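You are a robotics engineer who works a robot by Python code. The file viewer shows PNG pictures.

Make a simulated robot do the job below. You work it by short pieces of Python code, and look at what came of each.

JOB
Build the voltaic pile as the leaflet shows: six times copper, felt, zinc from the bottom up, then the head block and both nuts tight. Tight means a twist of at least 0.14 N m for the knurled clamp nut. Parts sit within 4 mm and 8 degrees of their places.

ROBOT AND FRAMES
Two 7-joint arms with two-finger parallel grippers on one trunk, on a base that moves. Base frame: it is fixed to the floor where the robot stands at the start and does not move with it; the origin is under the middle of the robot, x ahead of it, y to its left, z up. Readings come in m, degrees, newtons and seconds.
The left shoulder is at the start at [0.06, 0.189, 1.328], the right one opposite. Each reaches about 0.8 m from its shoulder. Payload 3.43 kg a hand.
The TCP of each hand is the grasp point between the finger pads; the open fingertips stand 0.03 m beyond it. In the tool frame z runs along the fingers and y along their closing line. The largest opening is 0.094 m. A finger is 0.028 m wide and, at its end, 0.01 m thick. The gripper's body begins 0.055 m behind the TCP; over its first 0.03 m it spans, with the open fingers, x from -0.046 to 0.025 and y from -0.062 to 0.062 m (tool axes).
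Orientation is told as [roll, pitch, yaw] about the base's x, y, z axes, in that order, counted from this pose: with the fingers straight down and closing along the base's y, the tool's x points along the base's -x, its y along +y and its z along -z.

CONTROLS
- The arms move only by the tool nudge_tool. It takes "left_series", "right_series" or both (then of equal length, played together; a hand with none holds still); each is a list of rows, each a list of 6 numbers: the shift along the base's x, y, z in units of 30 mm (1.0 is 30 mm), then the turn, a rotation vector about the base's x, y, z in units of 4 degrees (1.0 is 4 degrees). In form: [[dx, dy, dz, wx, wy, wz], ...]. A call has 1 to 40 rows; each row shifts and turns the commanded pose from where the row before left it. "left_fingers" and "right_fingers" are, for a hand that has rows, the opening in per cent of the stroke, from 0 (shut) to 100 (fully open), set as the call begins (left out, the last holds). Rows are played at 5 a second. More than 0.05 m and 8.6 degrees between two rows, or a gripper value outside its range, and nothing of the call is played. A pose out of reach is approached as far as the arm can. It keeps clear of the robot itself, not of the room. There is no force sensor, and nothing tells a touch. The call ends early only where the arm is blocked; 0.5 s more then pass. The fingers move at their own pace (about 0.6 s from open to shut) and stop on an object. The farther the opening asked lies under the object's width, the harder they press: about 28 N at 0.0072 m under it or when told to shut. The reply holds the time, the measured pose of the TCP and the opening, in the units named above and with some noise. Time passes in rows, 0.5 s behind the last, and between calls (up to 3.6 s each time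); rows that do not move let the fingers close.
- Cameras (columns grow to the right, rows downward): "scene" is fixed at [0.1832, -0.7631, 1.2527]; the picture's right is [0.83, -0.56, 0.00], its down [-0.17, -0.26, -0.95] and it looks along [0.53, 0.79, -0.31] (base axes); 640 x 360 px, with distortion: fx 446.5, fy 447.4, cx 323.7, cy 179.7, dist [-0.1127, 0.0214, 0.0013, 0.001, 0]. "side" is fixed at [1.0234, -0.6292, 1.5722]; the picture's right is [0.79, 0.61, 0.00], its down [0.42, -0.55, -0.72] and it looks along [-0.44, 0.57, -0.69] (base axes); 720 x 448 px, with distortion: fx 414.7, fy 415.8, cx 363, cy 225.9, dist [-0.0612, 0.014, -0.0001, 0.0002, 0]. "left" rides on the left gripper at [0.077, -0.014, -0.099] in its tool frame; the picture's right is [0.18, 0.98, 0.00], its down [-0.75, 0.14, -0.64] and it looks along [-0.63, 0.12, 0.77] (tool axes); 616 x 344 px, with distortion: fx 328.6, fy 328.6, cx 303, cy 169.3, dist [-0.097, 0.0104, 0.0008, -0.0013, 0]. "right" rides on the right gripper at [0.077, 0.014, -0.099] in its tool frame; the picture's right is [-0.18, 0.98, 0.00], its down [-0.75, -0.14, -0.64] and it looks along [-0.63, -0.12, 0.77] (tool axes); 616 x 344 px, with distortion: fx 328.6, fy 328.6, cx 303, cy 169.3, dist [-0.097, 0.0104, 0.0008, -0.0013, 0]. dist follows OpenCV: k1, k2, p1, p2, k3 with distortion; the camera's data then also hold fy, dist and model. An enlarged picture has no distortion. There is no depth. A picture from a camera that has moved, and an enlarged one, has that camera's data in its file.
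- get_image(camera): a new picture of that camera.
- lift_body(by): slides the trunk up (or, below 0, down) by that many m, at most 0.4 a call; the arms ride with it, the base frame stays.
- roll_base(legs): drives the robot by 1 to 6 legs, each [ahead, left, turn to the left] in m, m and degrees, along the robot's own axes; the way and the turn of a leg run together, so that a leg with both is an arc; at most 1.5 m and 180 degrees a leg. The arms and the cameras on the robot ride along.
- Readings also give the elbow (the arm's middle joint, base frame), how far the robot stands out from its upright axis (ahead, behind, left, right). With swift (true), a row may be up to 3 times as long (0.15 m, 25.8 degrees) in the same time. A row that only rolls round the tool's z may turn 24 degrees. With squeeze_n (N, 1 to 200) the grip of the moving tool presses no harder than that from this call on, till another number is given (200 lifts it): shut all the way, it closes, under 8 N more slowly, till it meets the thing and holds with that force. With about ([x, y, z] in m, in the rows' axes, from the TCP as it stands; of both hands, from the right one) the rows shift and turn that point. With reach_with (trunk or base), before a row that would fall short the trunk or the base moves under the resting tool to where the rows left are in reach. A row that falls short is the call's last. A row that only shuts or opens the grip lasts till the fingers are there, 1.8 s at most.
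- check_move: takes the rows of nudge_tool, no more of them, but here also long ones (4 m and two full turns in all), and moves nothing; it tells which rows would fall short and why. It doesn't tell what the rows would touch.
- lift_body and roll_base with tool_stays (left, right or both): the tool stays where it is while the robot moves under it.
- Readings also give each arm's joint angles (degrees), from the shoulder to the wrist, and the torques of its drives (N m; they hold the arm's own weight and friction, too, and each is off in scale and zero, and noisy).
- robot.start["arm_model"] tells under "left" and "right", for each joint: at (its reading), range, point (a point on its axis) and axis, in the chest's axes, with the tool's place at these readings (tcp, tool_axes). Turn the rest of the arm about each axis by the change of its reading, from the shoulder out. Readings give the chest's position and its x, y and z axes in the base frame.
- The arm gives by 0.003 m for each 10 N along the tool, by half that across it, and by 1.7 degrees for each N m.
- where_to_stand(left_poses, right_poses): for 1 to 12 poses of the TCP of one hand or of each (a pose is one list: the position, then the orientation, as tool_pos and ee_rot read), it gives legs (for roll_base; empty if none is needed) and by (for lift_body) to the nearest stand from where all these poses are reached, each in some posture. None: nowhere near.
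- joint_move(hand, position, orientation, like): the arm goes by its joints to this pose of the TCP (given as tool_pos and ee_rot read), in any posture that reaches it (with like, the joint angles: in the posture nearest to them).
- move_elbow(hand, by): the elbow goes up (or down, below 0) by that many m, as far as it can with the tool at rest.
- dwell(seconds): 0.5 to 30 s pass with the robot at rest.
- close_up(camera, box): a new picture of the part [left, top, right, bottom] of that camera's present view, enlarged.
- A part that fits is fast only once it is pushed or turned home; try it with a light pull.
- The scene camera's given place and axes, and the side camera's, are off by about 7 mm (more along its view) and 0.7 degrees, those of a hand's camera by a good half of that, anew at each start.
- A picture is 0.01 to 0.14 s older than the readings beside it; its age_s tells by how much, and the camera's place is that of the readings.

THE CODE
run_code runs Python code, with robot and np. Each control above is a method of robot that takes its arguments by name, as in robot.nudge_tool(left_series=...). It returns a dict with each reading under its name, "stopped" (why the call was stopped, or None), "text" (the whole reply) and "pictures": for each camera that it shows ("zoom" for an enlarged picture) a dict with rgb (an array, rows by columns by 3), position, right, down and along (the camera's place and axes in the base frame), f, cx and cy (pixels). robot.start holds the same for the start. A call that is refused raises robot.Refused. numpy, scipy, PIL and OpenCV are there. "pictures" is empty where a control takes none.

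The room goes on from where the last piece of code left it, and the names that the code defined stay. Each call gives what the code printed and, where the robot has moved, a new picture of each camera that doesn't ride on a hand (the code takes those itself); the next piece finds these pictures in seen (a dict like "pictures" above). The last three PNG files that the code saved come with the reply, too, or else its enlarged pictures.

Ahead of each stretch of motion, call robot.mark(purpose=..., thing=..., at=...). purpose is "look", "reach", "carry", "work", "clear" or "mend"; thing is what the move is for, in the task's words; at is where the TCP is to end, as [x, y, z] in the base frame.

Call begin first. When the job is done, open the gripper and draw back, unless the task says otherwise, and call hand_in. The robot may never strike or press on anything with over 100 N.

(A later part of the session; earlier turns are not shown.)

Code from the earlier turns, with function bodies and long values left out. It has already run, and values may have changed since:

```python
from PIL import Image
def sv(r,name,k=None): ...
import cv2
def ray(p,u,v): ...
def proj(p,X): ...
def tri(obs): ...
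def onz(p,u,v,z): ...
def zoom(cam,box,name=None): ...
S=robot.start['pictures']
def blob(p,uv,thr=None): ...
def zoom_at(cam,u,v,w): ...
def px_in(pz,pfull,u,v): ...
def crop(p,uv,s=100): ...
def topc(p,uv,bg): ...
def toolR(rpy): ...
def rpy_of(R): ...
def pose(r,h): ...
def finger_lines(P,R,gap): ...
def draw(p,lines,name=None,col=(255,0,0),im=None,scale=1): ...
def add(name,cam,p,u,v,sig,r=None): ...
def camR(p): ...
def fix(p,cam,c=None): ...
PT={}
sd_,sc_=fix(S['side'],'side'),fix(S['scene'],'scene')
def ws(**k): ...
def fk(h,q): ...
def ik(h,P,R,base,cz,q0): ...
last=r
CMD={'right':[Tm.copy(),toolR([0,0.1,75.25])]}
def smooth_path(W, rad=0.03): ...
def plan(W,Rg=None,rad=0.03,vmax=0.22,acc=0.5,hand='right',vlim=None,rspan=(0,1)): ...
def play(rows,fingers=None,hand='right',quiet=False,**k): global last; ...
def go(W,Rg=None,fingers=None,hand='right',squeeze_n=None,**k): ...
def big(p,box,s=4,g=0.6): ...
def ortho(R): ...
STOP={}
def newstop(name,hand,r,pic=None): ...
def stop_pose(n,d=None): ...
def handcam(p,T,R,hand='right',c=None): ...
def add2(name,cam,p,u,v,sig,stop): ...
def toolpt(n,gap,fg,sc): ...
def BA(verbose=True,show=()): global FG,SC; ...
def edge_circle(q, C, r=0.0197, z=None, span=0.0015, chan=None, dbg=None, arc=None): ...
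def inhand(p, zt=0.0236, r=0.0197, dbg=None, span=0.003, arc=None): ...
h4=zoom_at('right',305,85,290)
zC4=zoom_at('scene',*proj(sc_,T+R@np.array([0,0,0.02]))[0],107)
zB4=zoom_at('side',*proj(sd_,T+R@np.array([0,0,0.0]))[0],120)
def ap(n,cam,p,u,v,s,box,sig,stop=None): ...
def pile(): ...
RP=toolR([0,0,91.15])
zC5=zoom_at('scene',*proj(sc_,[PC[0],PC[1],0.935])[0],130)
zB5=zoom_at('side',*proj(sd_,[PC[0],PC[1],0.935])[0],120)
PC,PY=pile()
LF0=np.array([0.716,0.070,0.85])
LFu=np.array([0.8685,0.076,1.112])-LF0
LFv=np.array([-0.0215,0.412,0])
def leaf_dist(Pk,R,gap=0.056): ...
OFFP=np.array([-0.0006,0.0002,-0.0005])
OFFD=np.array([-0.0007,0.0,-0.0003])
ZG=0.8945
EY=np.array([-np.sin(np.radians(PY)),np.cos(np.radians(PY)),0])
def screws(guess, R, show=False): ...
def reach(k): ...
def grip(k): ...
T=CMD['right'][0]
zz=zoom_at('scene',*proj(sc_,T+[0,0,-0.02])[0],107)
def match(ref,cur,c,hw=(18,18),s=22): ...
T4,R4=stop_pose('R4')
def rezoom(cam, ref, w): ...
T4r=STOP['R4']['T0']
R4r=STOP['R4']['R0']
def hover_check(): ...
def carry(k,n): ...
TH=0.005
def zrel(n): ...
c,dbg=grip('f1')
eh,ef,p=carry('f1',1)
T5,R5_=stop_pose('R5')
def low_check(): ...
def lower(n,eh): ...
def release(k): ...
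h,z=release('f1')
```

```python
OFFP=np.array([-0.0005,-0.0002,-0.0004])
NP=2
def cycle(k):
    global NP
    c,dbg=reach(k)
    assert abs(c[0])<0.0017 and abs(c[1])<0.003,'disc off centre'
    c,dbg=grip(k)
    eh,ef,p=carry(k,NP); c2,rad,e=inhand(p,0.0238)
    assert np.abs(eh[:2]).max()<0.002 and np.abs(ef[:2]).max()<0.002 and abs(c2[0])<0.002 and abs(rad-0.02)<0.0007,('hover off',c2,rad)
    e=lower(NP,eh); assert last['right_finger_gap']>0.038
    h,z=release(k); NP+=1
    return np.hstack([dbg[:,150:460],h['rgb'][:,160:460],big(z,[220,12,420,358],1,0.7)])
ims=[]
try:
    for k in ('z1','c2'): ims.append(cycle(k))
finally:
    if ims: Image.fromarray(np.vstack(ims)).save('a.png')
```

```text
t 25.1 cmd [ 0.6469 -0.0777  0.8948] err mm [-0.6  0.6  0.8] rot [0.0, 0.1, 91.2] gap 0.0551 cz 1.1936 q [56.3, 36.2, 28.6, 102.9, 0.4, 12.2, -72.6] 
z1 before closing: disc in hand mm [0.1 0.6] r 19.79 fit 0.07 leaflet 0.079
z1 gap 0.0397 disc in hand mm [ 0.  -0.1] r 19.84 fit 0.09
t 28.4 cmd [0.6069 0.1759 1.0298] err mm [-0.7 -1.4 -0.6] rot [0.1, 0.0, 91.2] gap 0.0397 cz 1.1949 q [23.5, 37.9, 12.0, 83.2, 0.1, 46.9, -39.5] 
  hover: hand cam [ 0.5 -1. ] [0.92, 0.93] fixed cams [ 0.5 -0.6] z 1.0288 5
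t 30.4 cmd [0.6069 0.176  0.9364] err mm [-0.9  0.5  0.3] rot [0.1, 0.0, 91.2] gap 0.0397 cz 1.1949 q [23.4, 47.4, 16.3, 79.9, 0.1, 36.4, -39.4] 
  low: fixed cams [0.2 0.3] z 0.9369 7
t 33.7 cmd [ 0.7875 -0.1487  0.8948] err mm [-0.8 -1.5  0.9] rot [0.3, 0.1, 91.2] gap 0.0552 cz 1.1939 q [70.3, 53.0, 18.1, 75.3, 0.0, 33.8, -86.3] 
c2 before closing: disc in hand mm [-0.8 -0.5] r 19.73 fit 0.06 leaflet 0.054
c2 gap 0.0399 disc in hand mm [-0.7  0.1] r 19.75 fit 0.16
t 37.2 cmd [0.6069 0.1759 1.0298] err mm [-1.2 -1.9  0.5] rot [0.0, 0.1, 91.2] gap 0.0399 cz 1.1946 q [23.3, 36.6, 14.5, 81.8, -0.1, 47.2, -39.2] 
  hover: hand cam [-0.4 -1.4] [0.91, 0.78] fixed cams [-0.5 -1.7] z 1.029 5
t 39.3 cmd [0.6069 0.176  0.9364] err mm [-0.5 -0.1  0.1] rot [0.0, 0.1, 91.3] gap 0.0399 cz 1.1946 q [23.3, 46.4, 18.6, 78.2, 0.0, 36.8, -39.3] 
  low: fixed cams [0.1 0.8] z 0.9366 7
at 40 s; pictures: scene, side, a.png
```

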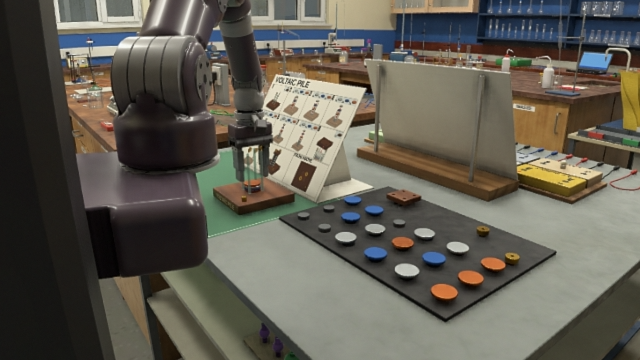

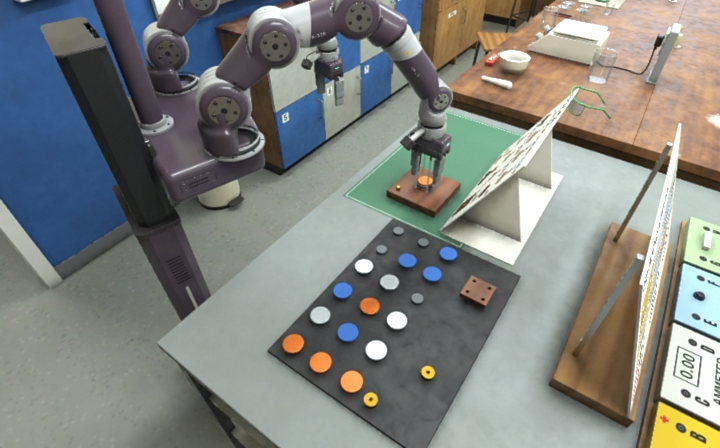

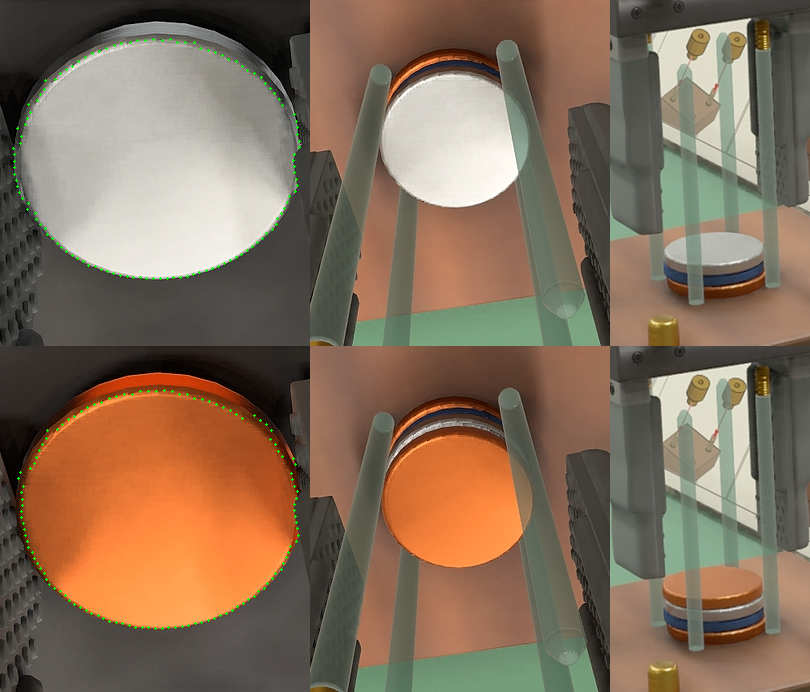

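```python
def stack_top(n,name=None):
    z=zoom_at('scene',*proj(sc_,[PC[0],PC[1],0.875+0.0025*n+0.005])[0],107); q=fix(z,'scene'); im=cv2.resize((255*(z['rgb']/255.)**0.7).astype(np.uint8),None,fx=3,fy=3,interpolation=cv2.INTER_CUBIC)
    a=np.linspace(0,2*np.pi,50)
    for i in (0,n):
        X=np.stack([PC[0]+.02*np.cos(a),PC[1]+.02*np.sin(a),0*a+0.875+TH*i],1)
        for x in (proj(q,X)+.5)*3-.5: cv2.circle(im,tuple(np.round(x).astype(int)),1,(255,0,0),-1)
    im=im[:,660:1260]
    if name: Image.fromarray(im).save(name)
    return im
stack_top(4,'b.png')
OFFP=np.array([-0.0005,0.0,-0.0001]); HOV=np.array([0,0.0009,0])
def carry(k,n):
    P0=CMD['right'][0]; H=np.array([PC[0],PC[1],1.0298])-OFFP+HOV
    W=[P0+[0,0,0.055]]; rad=[0.045]
    if P0[0]>0.75 and P0[1]>-0.1: W.append([0.665,0.035,1.005]); rad.append(0.04)
    W+=[[H[0]+0.2*(W[-1][0]-H[0])*min(1,0.075/(H[1]-W[-1][1])*2.5),H[1]-0.075,H[2]],H]; rad.append(0.05)
    rows,Pk,_=plan(W,RP,rad=rad,vmax=0.23,vlim=lambda q: 0.04+3*np.linalg.norm(q-H)); ld=leaf_dist(Pk,RP,0.04); assert ld>0.012,ld
    robot.mark(purpose='carry',thing={'c':'copper','f':'felt','z':'zinc'}[k[0]]+' disc',at=[PC[0],PC[1],zrel(n)])
    play(rows); return hover_check()
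ims=[]
try:
    for k in ('f3','z2'): ims.append(cycle(k))
finally:
    if ims: Image.fromarray(np.vstack(ims)).save('a.png')
stack_top(NP,'c.png');
```

```text
t 42.3 cmd [ 0.7167 -0.0743  0.8948] err mm [-1.3 -0.5 -0.8] rot [0.2, 0.1, 91.3] gap 0.0542 cz 1.1947 q [59.0, 45.4, 21.9, 89.4, -0.1, 23.3, -74.9] 
f3 before closing: disc in hand mm [-1.3  0.1] r 20.05 fit 0.11 leaflet 0.059
f3 gap 0.0402 disc in hand mm [-0.9 -0.1] r 20.43 fit 0.19
t 45.9 cmd [0.6069 0.1766 1.0299] err mm [-1.1 -0.   0.2] rot [0.1, 0.0, 91.3] gap 0.0402 cz 1.1957 q [23.3, 38.0, 12.1, 83.0, 0.1, 46.9, -39.4] 
  hover: hand cam [-0.1  0.4] [0.93, 0.67] fixed cams [0.  0.2] z 1.0289 5
t 47.7 cmd [0.6069 0.1758 0.9361] err mm [-0.2 -0.5  0.2] rot [0.1, 0.0, 91.3] gap 0.0402 cz 1.1957 q [23.4, 47.4, 16.6, 79.9, 0.2, 36.0, -39.5] 
  low: fixed cams [ 0.1 -0.3] z 0.9369 7
t 51.1 cmd [ 0.6488 -0.148   0.8948] err mm [-1.9  0.3 -0.4] rot [0.2, 0.0, 91.3] gap 0.0551 cz 1.1948 q [67.9, 33.3, 32.6, 103.7, 0.3, 10.4, -84.2] 
z2 before closing: disc in hand mm [-0.  -0.9] r 19.9 fit 0.07 leaflet 0.079
z2 gap 0.0399 disc in hand mm [-0.2 -0.1] r 19.94 fit 0.1
t 54.7 cmd [0.6069 0.1766 1.0299] err mm [-1.4 -0.1 -1.1] rot [0.2, 0.0, 91.2] gap 0.0399 cz 1.1961 q [23.3, 37.1, 14.1, 81.7, 0.3, 47.1, -39.4] 
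  hover: hand cam [-0.4  0.6] [0.93, 0.8] fixed cams [-0.4  0.6] z 1.0289 5
t 56.7 cmd [0.6069 0.1758 0.9361] err mm [-1.2  1.1  0.3] rot [0.2, -0.2, 91.1] gap 0.0399 cz 1.1961 q [23.4, 46.6, 18.5, 78.5, 0.3, 36.3, -39.6] 
  low: fixed cams [ 0.  -0.1] z 0.9355 7
at 57 s; pictures: scene, side, b.png, a.png, c.png
```

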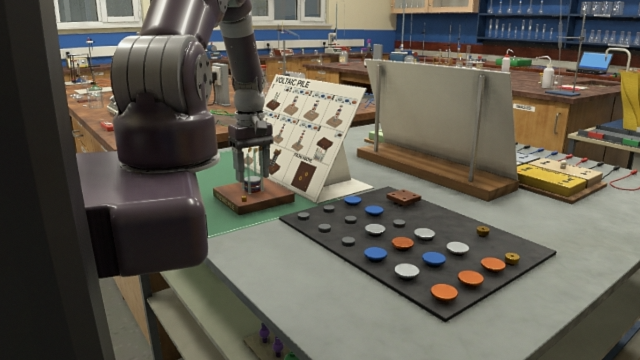

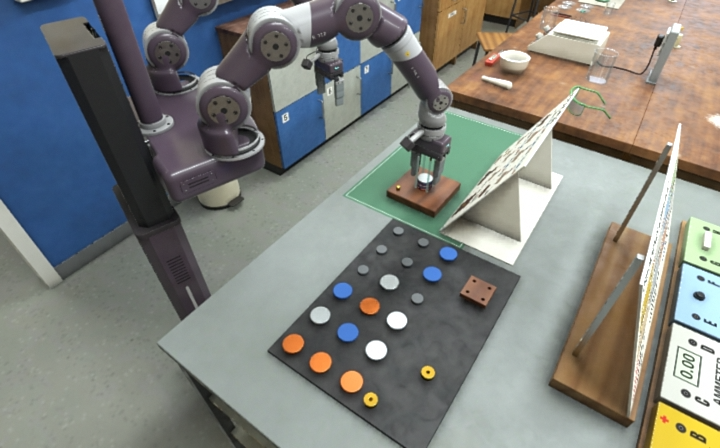

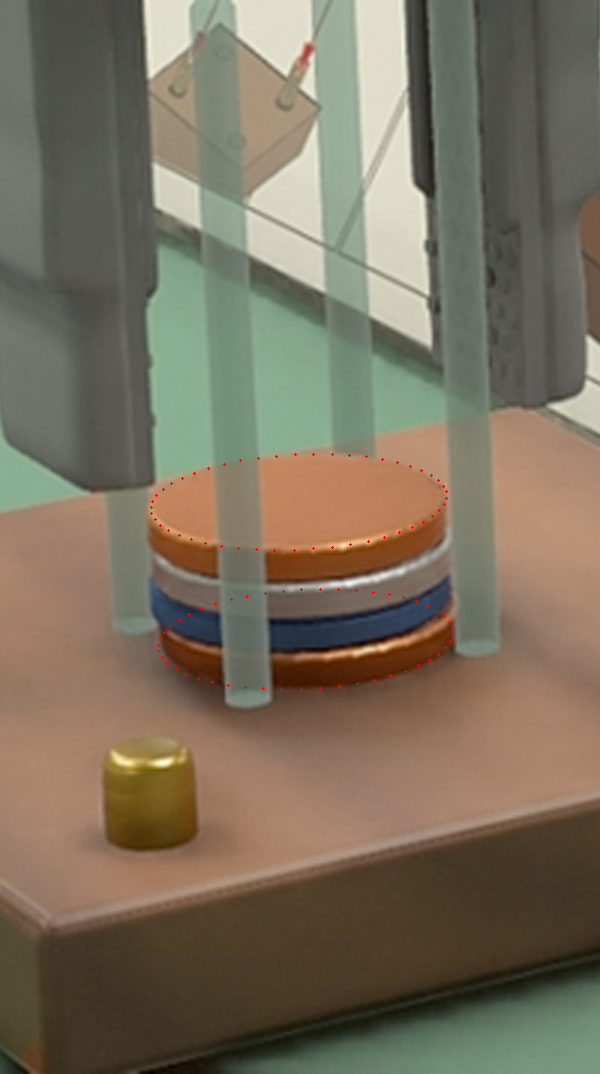

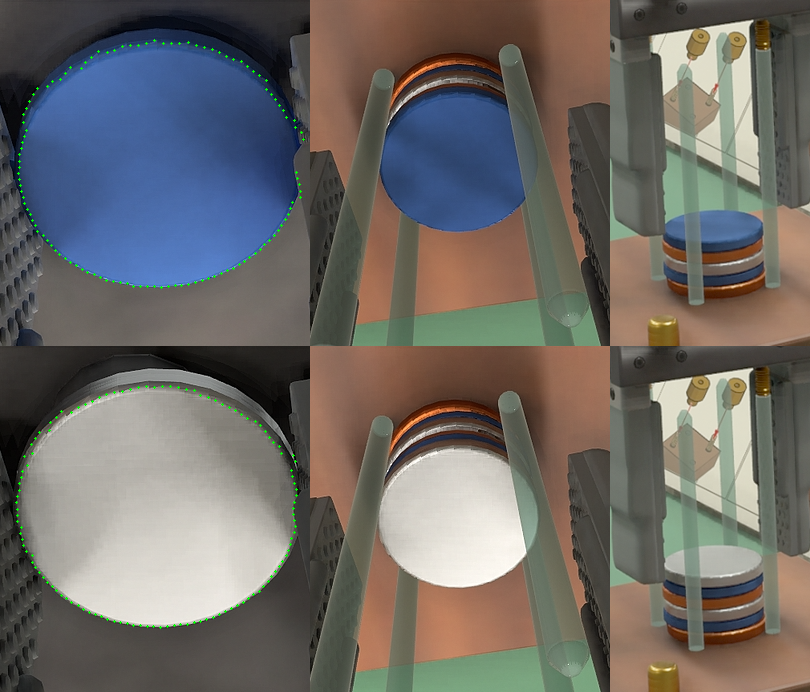

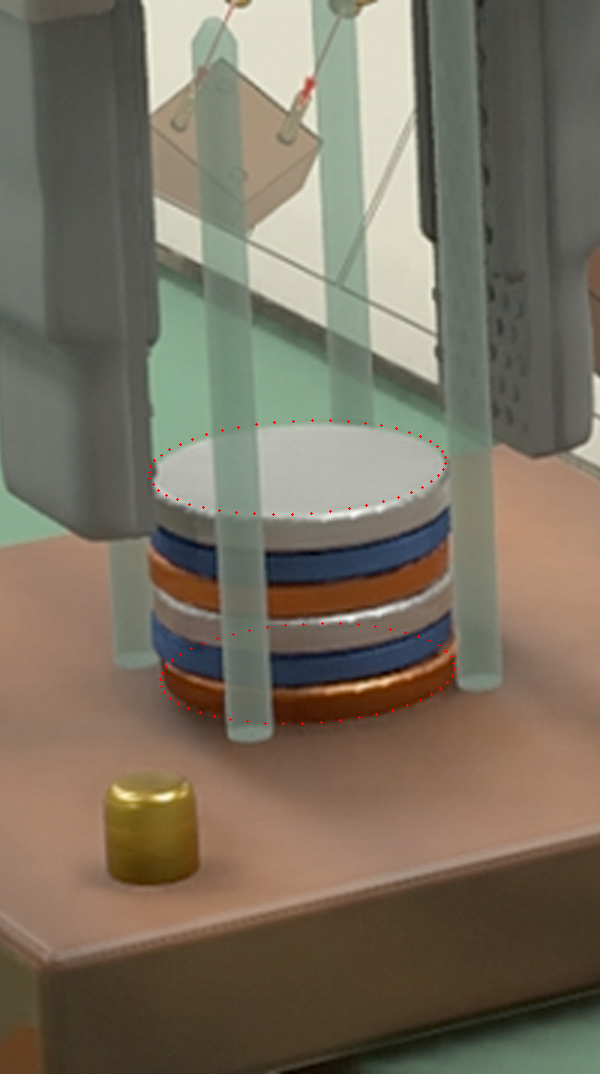

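```python
OFFD=np.array([-0.0009,-0.0005,-0.0003]); TH=0.00495
def batch(ks):
    ims=[]
    try:
        for k in ks: ims.append(cycle(k))
    finally:
        if ims: Image.fromarray(np.vstack(ims)).save('a.png')
    stack_top(NP,'c.png')
batch(('c3','f4','z3'))
```

```text
t 60.2 cmd [ 0.7246 -0.2255  0.8948] err mm [-3.  -1.4 -1. ] rot [0.3, -0.2, 91.1] gap 0.0551 cz 1.1949 q [80.4, 44.3, 23.1, 90.7, 0.2, 22.1, -96.6] 
c3 before closing: disc in hand mm [-0.9 -0.9] r 19.99 fit 0.07 leaflet 0.074
c3 gap 0.0398 disc in hand mm [-0.3  0.1] r 20.78 fit 0.24
t 64.3 cmd [0.6069 0.1766 1.0299] err mm [-0.3  0.7  0.1] rot [0.1, -0.1, 91.2] gap 0.0398 cz 1.1962 q [23.2, 37.7, 12.8, 82.5, 0.1, 46.7, -39.2] 
  hover: hand cam [-0.3  0.9] [0.94, 0.5] fixed cams [0.  1.2] z 1.0285 5
t 66.2 cmd [0.6069 0.1758 0.9361] err mm [-1.2  0.4 -0.4] rot [0.0, -0.2, 91.2] gap 0.0398 cz 1.1963 q [23.3, 47.2, 17.4, 79.4, 0.1, 35.7, -39.3] 
  low: fixed cams [-0.5  0.2] z 0.9349 7
t 69.3 cmd [ 0.7827 -0.0736  0.8948] err mm [-2.2 -1.  -0.1] rot [0.2, -0.1, 91.2] gap 0.0539 cz 1.1954 q [61.2, 54.3, 18.0, 72.9, 0.3, 34.8, -77.4] 
f4 before closing: disc in hand mm [-0.4 -0.6] r 20.31 fit 0.13 leaflet 0.051
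f4 gap 0.0401 disc in hand mm [-0.7  0.1] r 20.39 fit 0.13
t 72.5 cmd [0.6069 0.1766 1.0299] err mm [-2.   1.  -0.5] rot [0.2, 0.0, 91.3] gap 0.0397 cz 1.1948 q [23.2, 36.9, 14.9, 80.8, 0.3, 47.4, -39.3] 
  hover: hand cam [-0.8  1.6] [0.89, 0.46] fixed cams [-0.3  1.4] z 1.0291 5
t 74.6 cmd [0.6069 0.1758 0.941 ] err mm [-1.2 -0.8 -1.3] rot [0.2, 0.0, 91.3] gap 0.0397 cz 1.1948 q [23.4, 45.7, 19.3, 78.1, 0.4, 37.0, -39.5] 
  low: fixed cams [-0.3 -0.4] z 0.9403 7
t 77.8 cmd [ 0.7208 -0.1497  0.8948] err mm [-0.7 -2.4 -0.5] rot [0.4, 0.0, 91.2] gap 0.0547 cz 1.1957 q [69.7, 43.4, 24.2, 90.9, 0.2, 21.8, -85.8] 
z3 before closing: disc in hand mm [-1.1 -0.4] r 19.88 fit 0.04 leaflet 0.07
z3 gap 0.04 disc in hand mm [-0.1 -0.1] r 20.02 fit 0.13
t 81.4 cmd [0.6069 0.1766 1.0299] err mm [-0.6 -0.6  0.3] rot [0.2, 0.2, 91.1] gap 0.04 cz 1.1955 q [23.3, 37.6, 13.2, 82.2, 0.1, 47.1, -39.2] 
  hover: hand cam [-0.4  0. ] [0.93, 0.66] fixed cams [0.1 0.2] z 1.0287 5
t 83.3 cmd [0.6069 0.1758 0.946 ] err mm [-2.2 -0.6 -1.3] rot [0.1, -0.2, 91.2] gap 0.04 cz 1.1955 q [23.4, 45.8, 17.5, 79.8, 0.3, 36.8, -39.4] 
  low: fixed cams [-0.8 -0.7] z 0.9448 7
at 84 s; pictures: scene, side, a.png, c.png
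```

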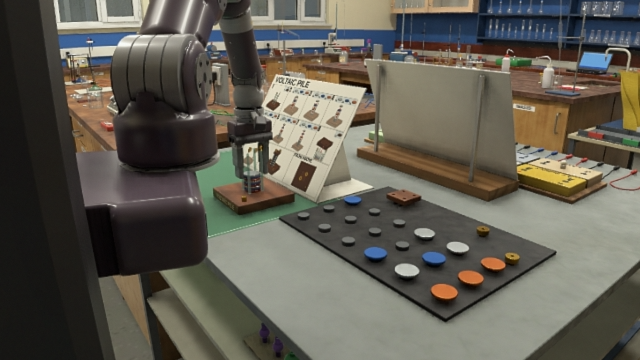

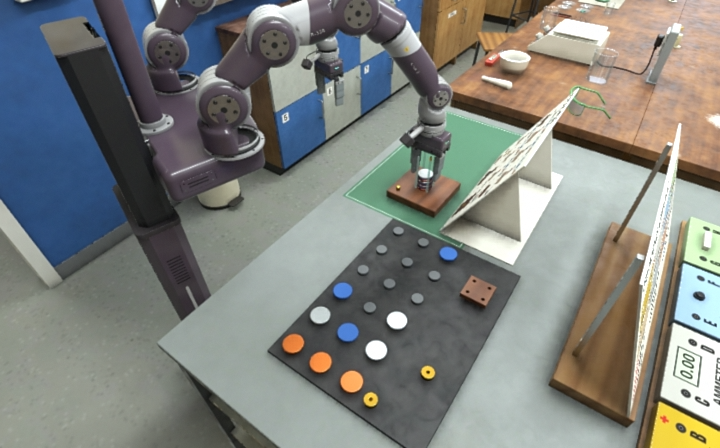

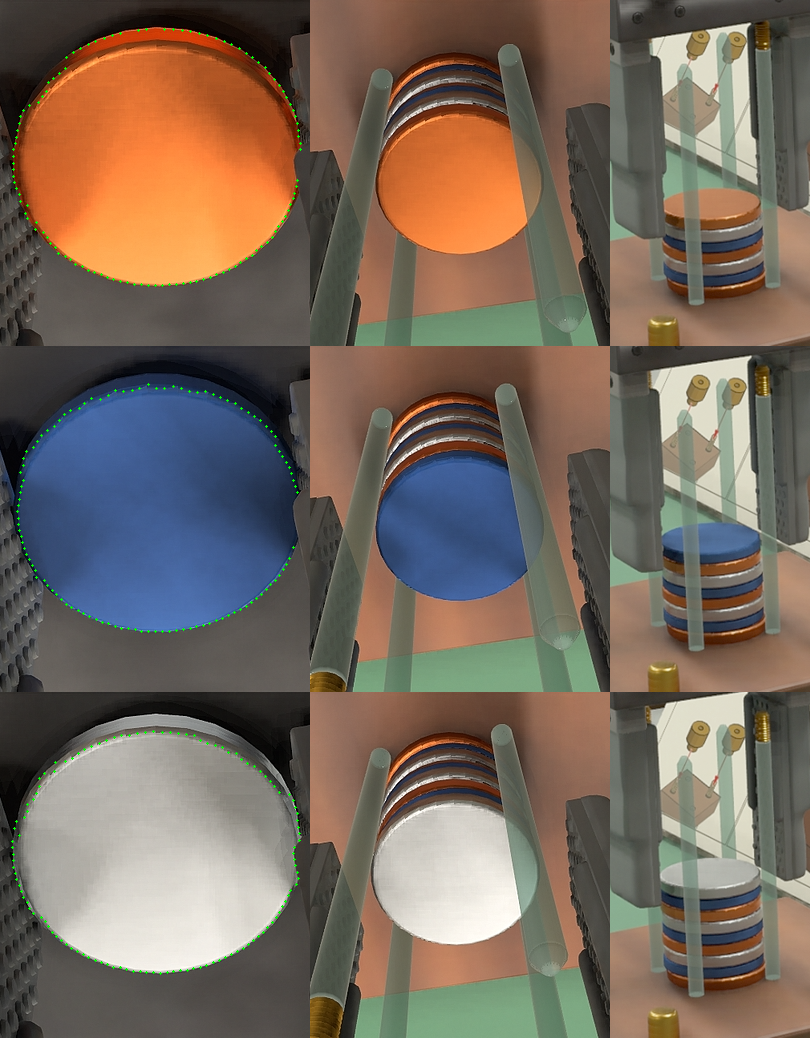

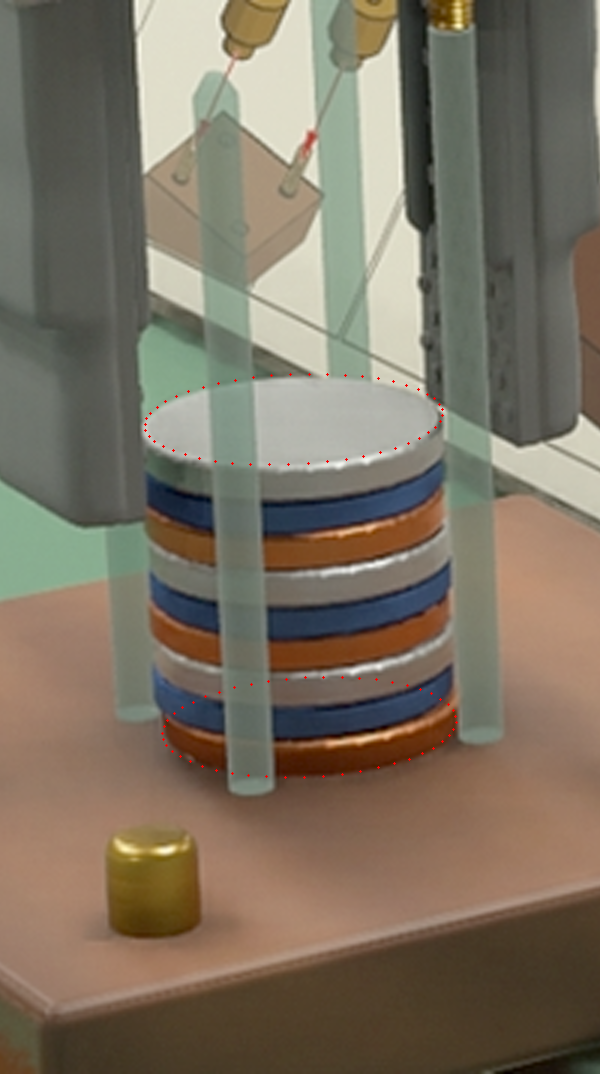

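```python
OFFP=np.array([-0.0009,-0.0002,-0.0009]); HOV=np.array([0,0.0002,0]); OFFD=np.array([-0.0013,-0.0008,-0.0007]); TH=0.00492
def cycle(k):
    global NP
    c,dbg=reach(k)
    assert abs(c[0])<0.002 and abs(c[1])<0.003,'disc off centre'
    c,dbg=grip(k)
    eh,ef,p=carry(k,NP); c2,rad,e=inhand(p,0.0238)
    eh=ef if np.isnan(eh[0]) else (eh+ef)/2
    assert np.abs(eh[:2]).max()<0.002 and np.abs(ef[:2]).max()<0.002 and abs(c2[0])<0.002 and abs(rad-0.02)<0.001,('hover off',c2,rad)
    e=lower(NP,eh); assert last['right_finger_gap']>0.038
    h,z=release(k); NP+=1
    return np.hstack([dbg[:,150:460],h['rgb'][:,160:460],big(z,[220,12,420,358],1,0.7)])
batch(('c4','f2','z4'))
```

```text
t 87.6 cmd [ 0.6614 -0.3849  0.8952] err mm [-3.5 -1.9 -1.4] rot [0.3, -0.1, 91.3] gap 0.0541 cz 1.1966 q [105.4, 40.8, 28.2, 90.4, 0.3, 20.8, -121.5] 
c4 before closing: disc in hand mm [-2.1  0.2] r 19.98 fit 0.07 leaflet 0.084
Traceback (most recent call last):
  File "code38", line 14, in <module>
    batch(('c4','f2','z4'))
    ~~~~~^^^^^^^^^^^^^^^^^^
  File "code37", line 6, in batch
    for k in ks: ims.append(cycle(k))
                            ~~~~~^^^
  File "code38", line 6, in cycle
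    assert abs(c[0])<0.002 and abs(c[1])<0.003,'disc off centre'
           ^^^^^^^^^^^^^^^^^^^^^^^^^^^^^^^^^^^
AssertionError: disc off centre
at 88 s; pictures: scene, side, 255_zoom.png
```

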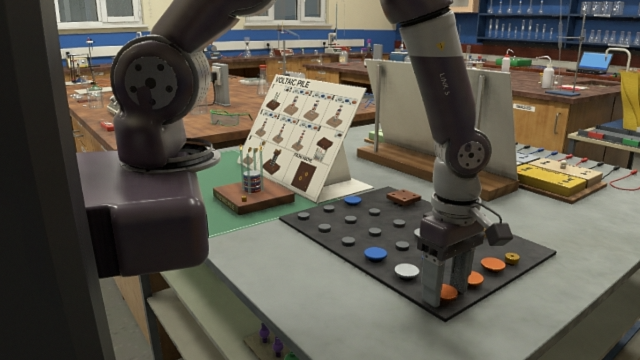

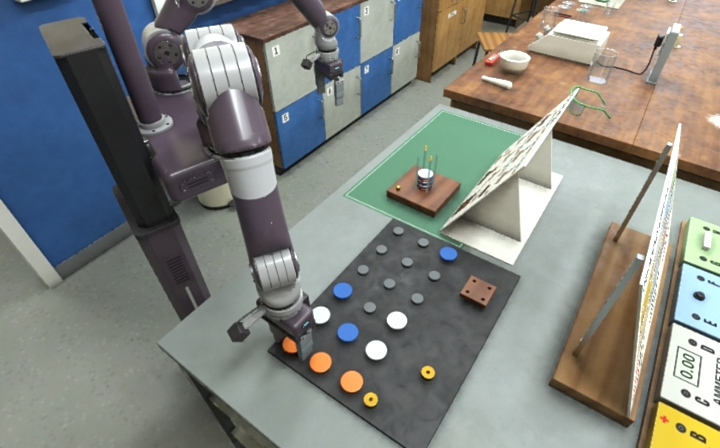

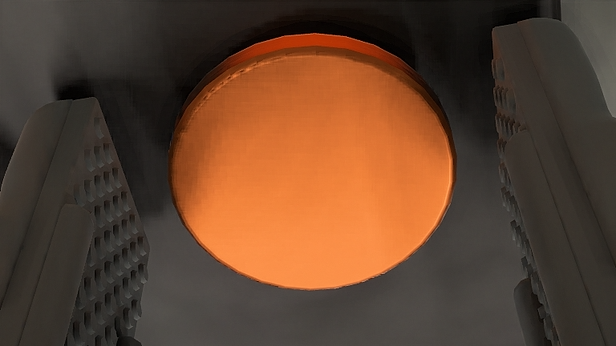

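```python
def finish(k):
    global NP
    c,dbg=grip(k)
    eh,ef,p=carry(k,NP); c2,rad,e=inhand(p,0.0238)
    eh=ef if np.isnan(eh[0]) else (eh+ef)/2
    assert np.abs(eh[:2]).max()<0.002 and np.abs(ef[:2]).max()<0.002 and abs(c2[0])<0.002 and abs(rad-0.02)<0.001,('hover off',c2,rad)
    e=lower(NP,eh); assert last['right_finger_gap']>0.038
    h,z=release(k); NP+=1
    return np.hstack([dbg[:,150:460],h['rgb'][:,160:460],big(z,[220,12,420,358],1,0.7)])
def cycle(k):
    c,dbg=reach(k)
    assert abs(c[0])<0.002 and abs(c[1])<0.003,'disc off centre'
    return finish(k)
play([[0,0.0015/0.03,0.0004/0.03,0,0,0]])
c,rad,e=inhand(zoom_at('right',305,130,200),0.0238); print(c,rad)
im=finish('c4'); Image.fromarray(im).save('b.png')
OFFD=np.array([-0.0015,-0.0009,-0.0008])
batch(('f2',)); 
OFFD=np.array([-0.0015,-0.0015,-0.0008])
batch(('z4',))
```

```text
t 88.1 cmd [ 0.6614 -0.3834  0.8956] err mm [ 0.2 -0.8 -1. ] rot [0.3, 0.0, 91.3] gap 0.0541 cz 1.1966 q [105.1, 40.6, 28.3, 90.6, 0.2, 20.6, -121.2] 
[0.0002 0.0006 0.0238] 0.01988958732121389
c4 gap 0.04 disc in hand mm [ 0.  -0.2] r 19.85 fit 0.08
t 92.8 cmd [0.6073 0.1761 1.0307] err mm [-2.  -0.4 -0.4] rot [0.1, 0.1, 91.1] gap 0.04 cz 1.1961 q [23.3, 36.1, 16.0, 80.7, 0.0, 47.3, -39.1] 
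  hover: hand cam [-0.3 -0.4] [0.94, 0.4] fixed cams [-0.5 -0.4] z 1.0295 5
t 94.7 cmd [0.6073 0.176  0.9515] err mm [-0.5  0.5 -0.6] rot [0.0, 0.1, 91.1] gap 0.04 cz 1.1961 q [23.3, 44.1, 19.7, 78.0, 0.0, 38.0, -39.1] 
  low: fixed cams [-0.1  0.1] z 0.9514 7
t 97.7 cmd [0.7813 0.0019 0.8953] err mm [-2.  -0.7 -2.4] rot [0.2, 0.1, 91.1] gap 0.0552 cz 1.1953 q [52.8, 57.9, 17.5, 65.0, 0.0, 39.6, -68.6] 
f2 before closing: disc in hand mm [-1.6 -0.3] r 20.59 fit 0.1 leaflet 0.021
f2 gap 0.04 disc in hand mm [-2.   0.3] r 20.63 fit 0.16
t 101.2 cmd [0.6073 0.1761 1.0307] err mm [-0.6 -0.2 -1.4] rot [0.0, 0.1, 91.1] gap 0.04 cz 1.1987 q [23.3, 37.0, 14.7, 81.6, 0.0, 46.7, -39.1] 
  hover: hand cam [ 0.1 -0.5] [0.93, 0.44] fixed cams [-0.1 -0.2] z 1.0292 5
t 102.8 cmd [0.6073 0.176  0.9564] err mm [-1.5 -0.4 -0.2] rot [0.1, 0.1, 91.1] gap 0.04 cz 1.1987 q [23.4, 44.5, 18.2, 79.1, 0.0, 38.1, -39.2] 
  low: fixed cams [ 0.8 -0.5] z 0.956 7
t 106.6 cmd [ 0.7892 -0.2193  0.8953] err mm [-1.4  0.3 -0.3] rot [0.3, 0.1, 91.1] gap 0.0549 cz 1.199 q [78.9, 53.0, 20.2, 73.1, -0.1, 33.7, -94.6] 
z4 before closing: disc in hand mm [0.6 0.5] r 19.96 fit 0.07 leaflet 0.069
z4 gap 0.0399 disc in hand mm [ 0.8 -0.2] r 20.0 fit 0.07
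t 110.9 cmd [0.6073 0.1761 1.0307] err mm [-0.6  1.  -0.7] rot [0.2, -0.1, 91.1] gap 0.0399 cz 1.199 q [23.4, 36.2, 16.6, 80.1, 0.2, 47.1, -39.4] 
  hover: hand cam [ 0.2 -0.1] [0.92, 0.64] fixed cams [0.2 0.3] z 1.0291 5
t 112.8 cmd [0.6073 0.176  0.9613] err mm [-1.2 -0.5 -0.6] rot [0.2, -0.2, 91.1] gap 0.0399 cz 1.199 q [23.5, 43.0, 20.1, 78.1, 0.4, 38.8, -39.6] 
  low: fixed cams [ 0.1 -0.4] z 0.9599 7
at 113 s; pictures: scene, side, b.png, a.png, c.png
```

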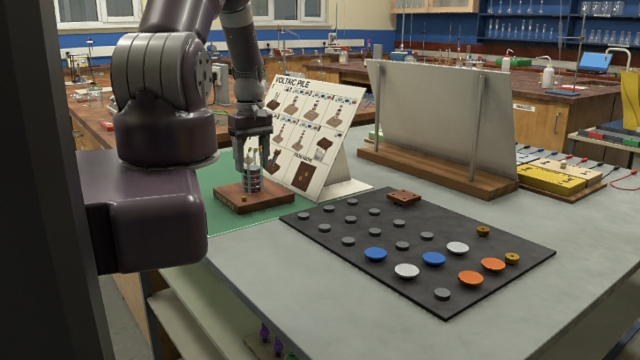

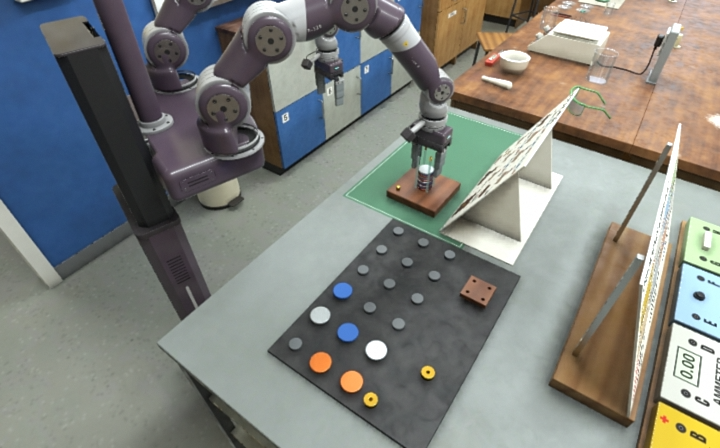

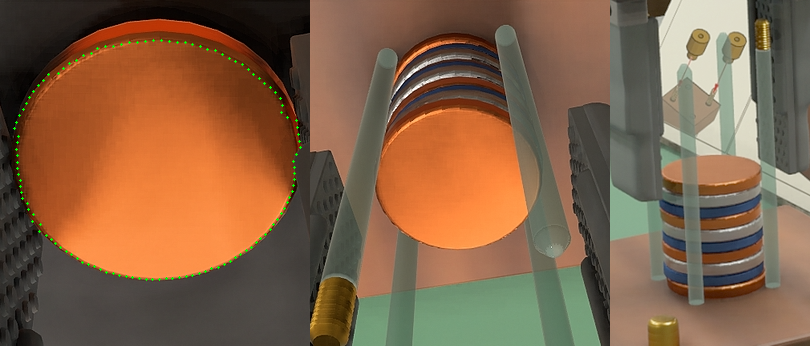

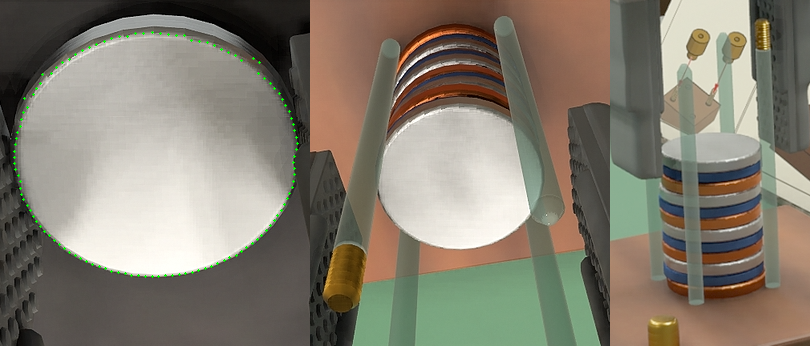

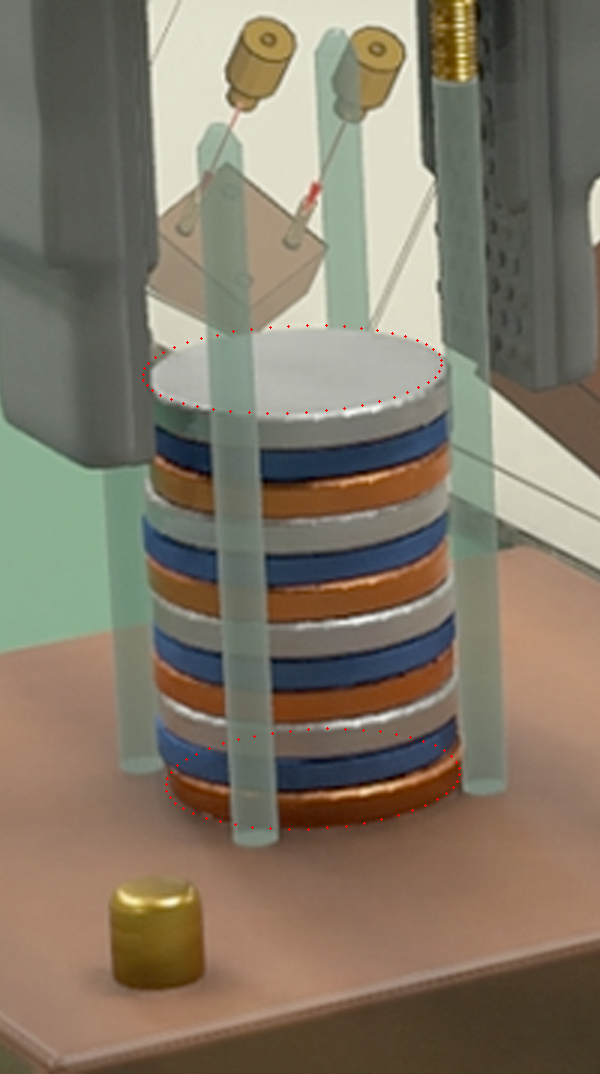

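```python
OFFD=np.array([-0.0014,-0.0015,-0.0009]); OFFP=np.array([-0.0008,-0.0003,-0.0011])
batch(('c5','f5','z5'))
```

```text
t 117.0 cmd [ 0.7293 -0.381   0.8954] err mm [-0.1 -0.2 -0.5] rot [0.4, -0.1, 91.1] gap 0.0549 cz 1.1978 q [100.5, 48.9, 24.5, 75.8, 0.0, 31.0, -116.4] 
c5 before closing: disc in hand mm [-0.4  0. ] r 19.92 fit 0.07 leaflet 0.09
c5 gap 0.0402 disc in hand mm [-0.6 -0.1] r 19.91 fit 0.1
t 121.7 cmd [0.6072 0.1762 1.0309] err mm [-2.  -1.4  0.8] rot [0.2, 0.1, 91.1] gap 0.0402 cz 1.1986 q [23.3, 35.0, 18.7, 78.9, 0.0, 47.4, -39.1] 
  hover: hand cam [-0.3 -0.5] [0.92, 0.4] fixed cams [-0.5 -0.8] z 1.0298 5
t 123.4 cmd [0.6072 0.1761 0.9664] err mm [-1.2  0.3 -1.5] rot [0.2, 0.1, 91.1] gap 0.0402 cz 1.1986 q [23.3, 41.6, 21.8, 76.9, 0.0, 39.7, -39.1] 
  low: fixed cams [-0.4  0.2] z 0.965 7
t 126.9 cmd [ 0.6552 -0.2281  0.8954] err mm [-1.4 -1.4 -0.8] rot [0.2, 0.1, 91.1] gap 0.054 cz 1.1982 q [82.0, 31.2, 38.6, 97.8, -0.2, 12.4, -97.6] 
f5 before closing: disc in hand mm [-1.   0.4] r 20.14 fit 0.07 leaflet 0.094
f5 gap 0.04 disc in hand mm [ 0.6 -0. ] r 21.23 fit 0.22
t 131.1 cmd [0.6072 0.1762 1.0309] err mm [-1.6 -1.2 -1.5] rot [0.1, 0.1, 91.1] gap 0.04 cz 1.1989 q [23.3, 34.9, 19.4, 78.3, 0.1, 47.4, -39.2] 
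  hover: hand cam [-0.6 -0.6] [0.93, 0.45] fixed cams [-0.4 -0.5] z 1.0288 5
t 132.8 cmd [0.6072 0.1761 0.9714] err mm [-1.4  0.2 -1.1] rot [0.1, 0.0, 91.1] gap 0.04 cz 1.1989 q [23.3, 40.9, 22.2, 76.4, 0.1, 40.5, -39.2] 
  low: fixed cams [0.1 0.5] z 0.9694 7
t 136.7 cmd [ 0.659  -0.3039  0.8954] err mm [-2.2 -1.3 -0.7] rot [0.2, 0.0, 91.1] gap 0.055 cz 1.1987 q [93.9, 33.2, 37.3, 93.7, -0.1, 15.9, -109.6] 
z5 before closing: disc in hand mm [ 1.1 -0.2] r 19.89 fit 0.05 leaflet 0.097
z5 gap 0.0397 disc in hand mm [ 1.3 -0.1] r 19.91 fit 0.11
t 141.1 cmd [0.6072 0.1762 1.0309] err mm [-1.2  0.5 -2. ] rot [0.1, 0.1, 91.2] gap 0.0397 cz 1.1983 q [23.2, 34.7, 20.0, 77.7, 0.1, 47.6, -39.1] 
  hover: hand cam [-0.9  0.4] [0.93, 0.54] fixed cams [-0.7  0.4] z 1.0288 5
t 142.7 cmd [0.6072 0.1761 0.9763] err mm [-0.9  0.2 -1.6] rot [0.1, 0.1, 91.2] gap 0.0397 cz 1.1983 q [23.3, 40.0, 22.6, 76.2, 0.1, 41.2, -39.2] 
  low: fixed cams [-0.2  0.7] z 0.9744 7
at 143 s; pictures: scene, side, a.png, c.png
```

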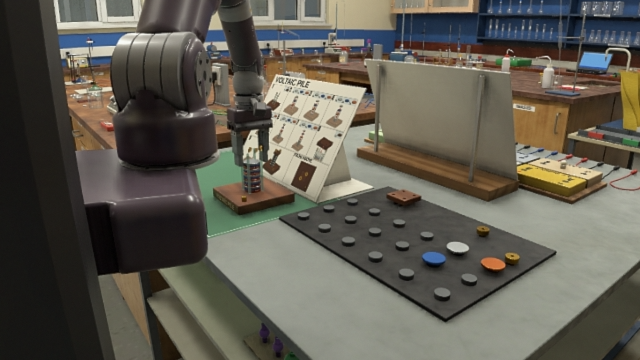

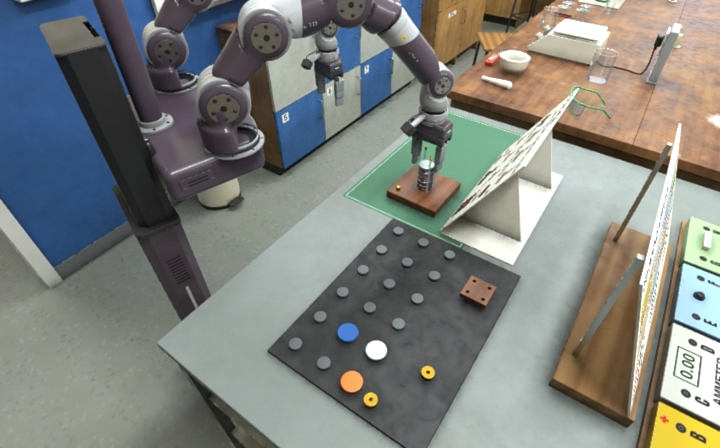

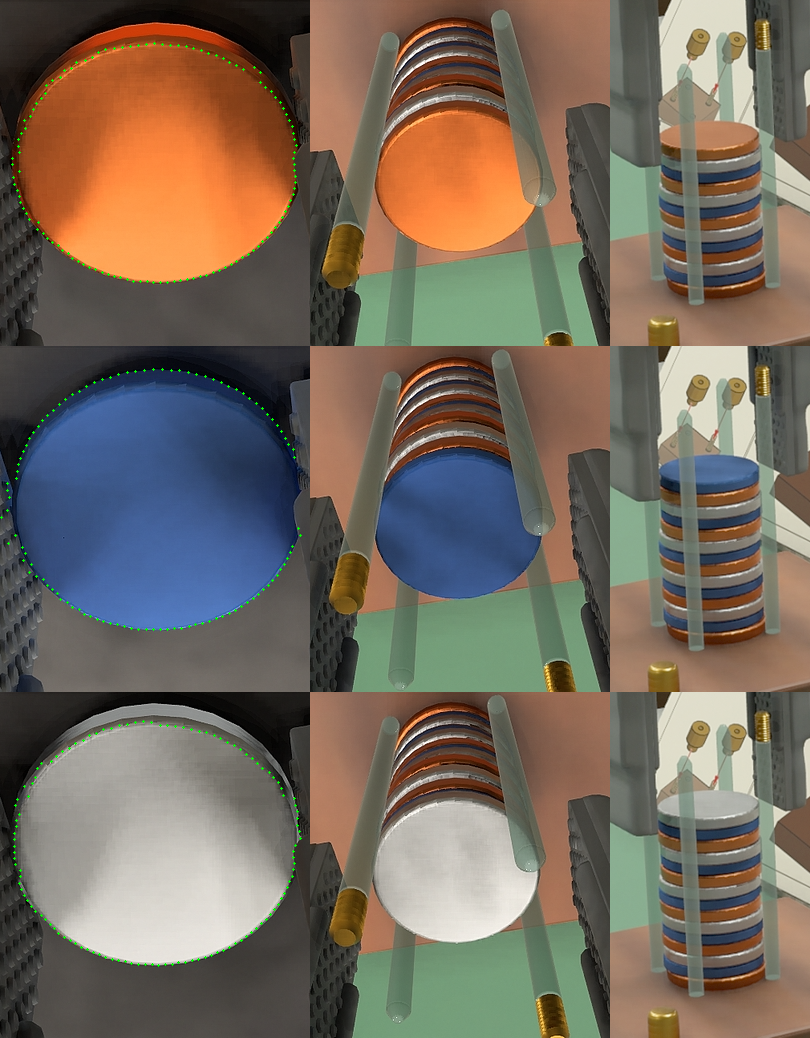

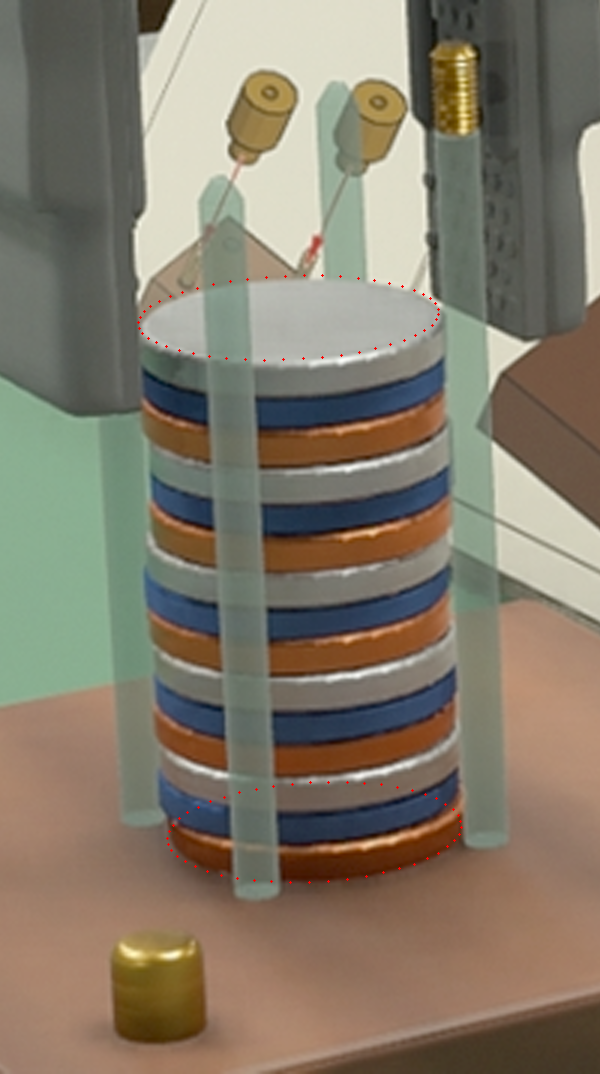

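```python
TH=0.0049; OFFP=np.array([-0.0011,-0.0001,-0.0017]); OFFD=np.array([-0.0014,-0.0012,-0.0011])
def reach(k,yaw=None):
    yaw={'c6':30}.get(k); Rg=RP if yaw is None else toolR([0,0,yaw])
    d=PT['d_'+k]; G=np.array([d[0],d[1],ZG])-OFFD; P0=CMD['right'][0]
    W=[P0-0.075*EY+[0,0,0.012],G+[0,0,0.055],G]
    rows,Pk,_=plan(W,Rg,rad=[0.035,0.035],vmax=0.23,vlim=lambda q: 0.07+2.5*np.linalg.norm(q-G),rspan=(0.22,0.85))
    ld=leaf_dist(Pk,RP); assert ld>0.03,ld
    robot.mark(purpose='reach',thing={'c':'copper','f':'felt','z':'zinc'}[k[0]]+' disc',at=(G+OFFD).tolist())
    r=play(rows); p=zoom_at('right',305,130,200); dbg=p['rgb'].copy()
    c,rad,e=inhand(p,0.0238,dbg=dbg); print(k,'before closing: disc in hand mm',np.round(c[:2]*1000,1),'r',round(rad*1000,2),'fit',round(e,2),'leaflet',round(ld,3))
    return c,dbg
def carry(k,n):
    P0=CMD['right'][0]; H=np.array([PC[0],PC[1],1.0298])-OFFP+HOV
    W=[P0+[0,0,0.055]]; rad=[0.045]
    W+=[[H[0]+0.2*(W[-1][0]-H[0])*min(1,0.075/(H[1]-W[-1][1])*2.5),H[1]-0.075,H[2]],H]; rad.append(0.05)
    rows,Pk,_=plan(W,RP,rad=rad,vmax=0.23,vlim=lambda q: 0.04+3*np.linalg.norm(q-H),rspan=(0.12,0.78)); ld=leaf_dist(Pk,RP,0.04); assert ld>0.03,ld
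    robot.mark(purpose='carry',thing={'c':'copper','f':'felt','z':'zinc'}[k[0]]+' disc',at=[PC[0],PC[1],zrel(n)])
    play(rows); return hover_check()
batch(('c6','f6','z6'))
```

```text
t 147.4 cmd [ 0.7985 -0.3752  0.8956] err mm [-1.5 -2.4 -1.5] rot [0.0, -0.1, 30.2] gap 0.0549 cz 1.1988 q [96.7, 60.1, 18.6, 58.3, 0.3, 42.8, -51.8] 
c6 before closing: disc in hand mm [0.3 0.6] r 20.38 fit 0.07 leaflet 0.086
c6 gap 0.0399 disc in hand mm [-0.1 -0.2] r 20.49 fit 0.11
t 152.3 cmd [0.6075 0.176  1.0315] err mm [-0.8 -0.4 -1.3] rot [0.0, -0.1, 90.8] gap 0.0399 cz 1.1984 q [23.4, 33.7, 21.3, 77.4, 0.0, 47.4, -39.0] 
  hover: hand cam [-0.2 -1.4] [0.89, 0.48] fixed cams [-0.4 -1.7] z 1.0294 5
t 153.8 cmd [0.6075 0.1759 0.9815] err mm [-1.7 -1.8 -1.7] rot [-0.1, -0.2, 90.8] gap 0.0399 cz 1.1984 q [23.4, 38.5, 23.8, 76.1, 0.0, 41.3, -39.0] 
  low: fixed cams [ 0.  -0.8] z 0.9797 7
t 157.8 cmd [ 0.7289 -0.3007  0.8956] err mm [-1.3 -1.2  0.3] rot [0.1, -0.1, 91.3] gap 0.0549 cz 1.1993 q [90.6, 42.1, 31.8, 79.4, 0.2, 26.7, -106.6] 
f6 before closing: disc in hand mm [0.3 0.6] r 19.94 fit 0.07 leaflet 0.093
f6 gap 0.0401 disc in hand mm [ 0.2 -0.1] r 20.11 fit 0.19
t 162.2 cmd [0.6075 0.176  1.0315] err mm [-0.8 -1.  -1. ] rot [0.2, 0.0, 91.2] gap 0.0401 cz 1.197 q [23.4, 33.7, 21.6, 76.7, 0.2, 48.0, -39.3] 
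  hover: hand cam [-0.2  0.1] [0.92, 0.52] fixed cams [-0.4 -0. ] z 1.0298 5
t 163.8 cmd [0.6075 0.1759 0.9864] err mm [-0.4 -0.  -1.4] rot [0.2, -0.1, 91.2] gap 0.0401 cz 1.197 q [23.5, 38.2, 23.8, 75.4, 0.3, 42.5, -39.6] 
  low: fixed cams [1.1 0.1] z 0.9849 7
t 167.8 cmd [ 0.7958 -0.2981  0.8956] err mm [-1.8  0.2 -2.1] rot [0.3, -0.1, 91.2] gap 0.0551 cz 1.1993 q [88.1, 53.9, 23.7, 64.1, 0.1, 38.5, -104.1] 
z6 before closing: disc in hand mm [ 0.8 -0.4] r 19.93 fit 0.07 leaflet 0.085
z6 gap 0.04 disc in hand mm [ 0.6 -0.1] r 19.98 fit 0.1
t 172.3 cmd [0.6075 0.176  1.0315] err mm [-0.4  1.4 -0.8] rot [0.1, 0.0, 91.2] gap 0.04 cz 1.1983 q [23.4, 33.6, 22.2, 75.9, 0.1, 48.3, -39.3] 
  hover: hand cam [0.4 0.6] [0.85, 0.55] fixed cams [0.3 0.8] z 1.0297 5
t 173.7 cmd [0.6075 0.1759 0.9913] err mm [ 0.1  0.2 -1.9] rot [0.2, 0.0, 91.2] gap 0.04 cz 1.1983 q [23.4, 37.4, 24.2, 75.1, 0.2, 43.3, -39.5] 
  low: fixed cams [0.6 0.5] z 0.9892 7
at 174 s; pictures: scene, side, a.png, c.png
```

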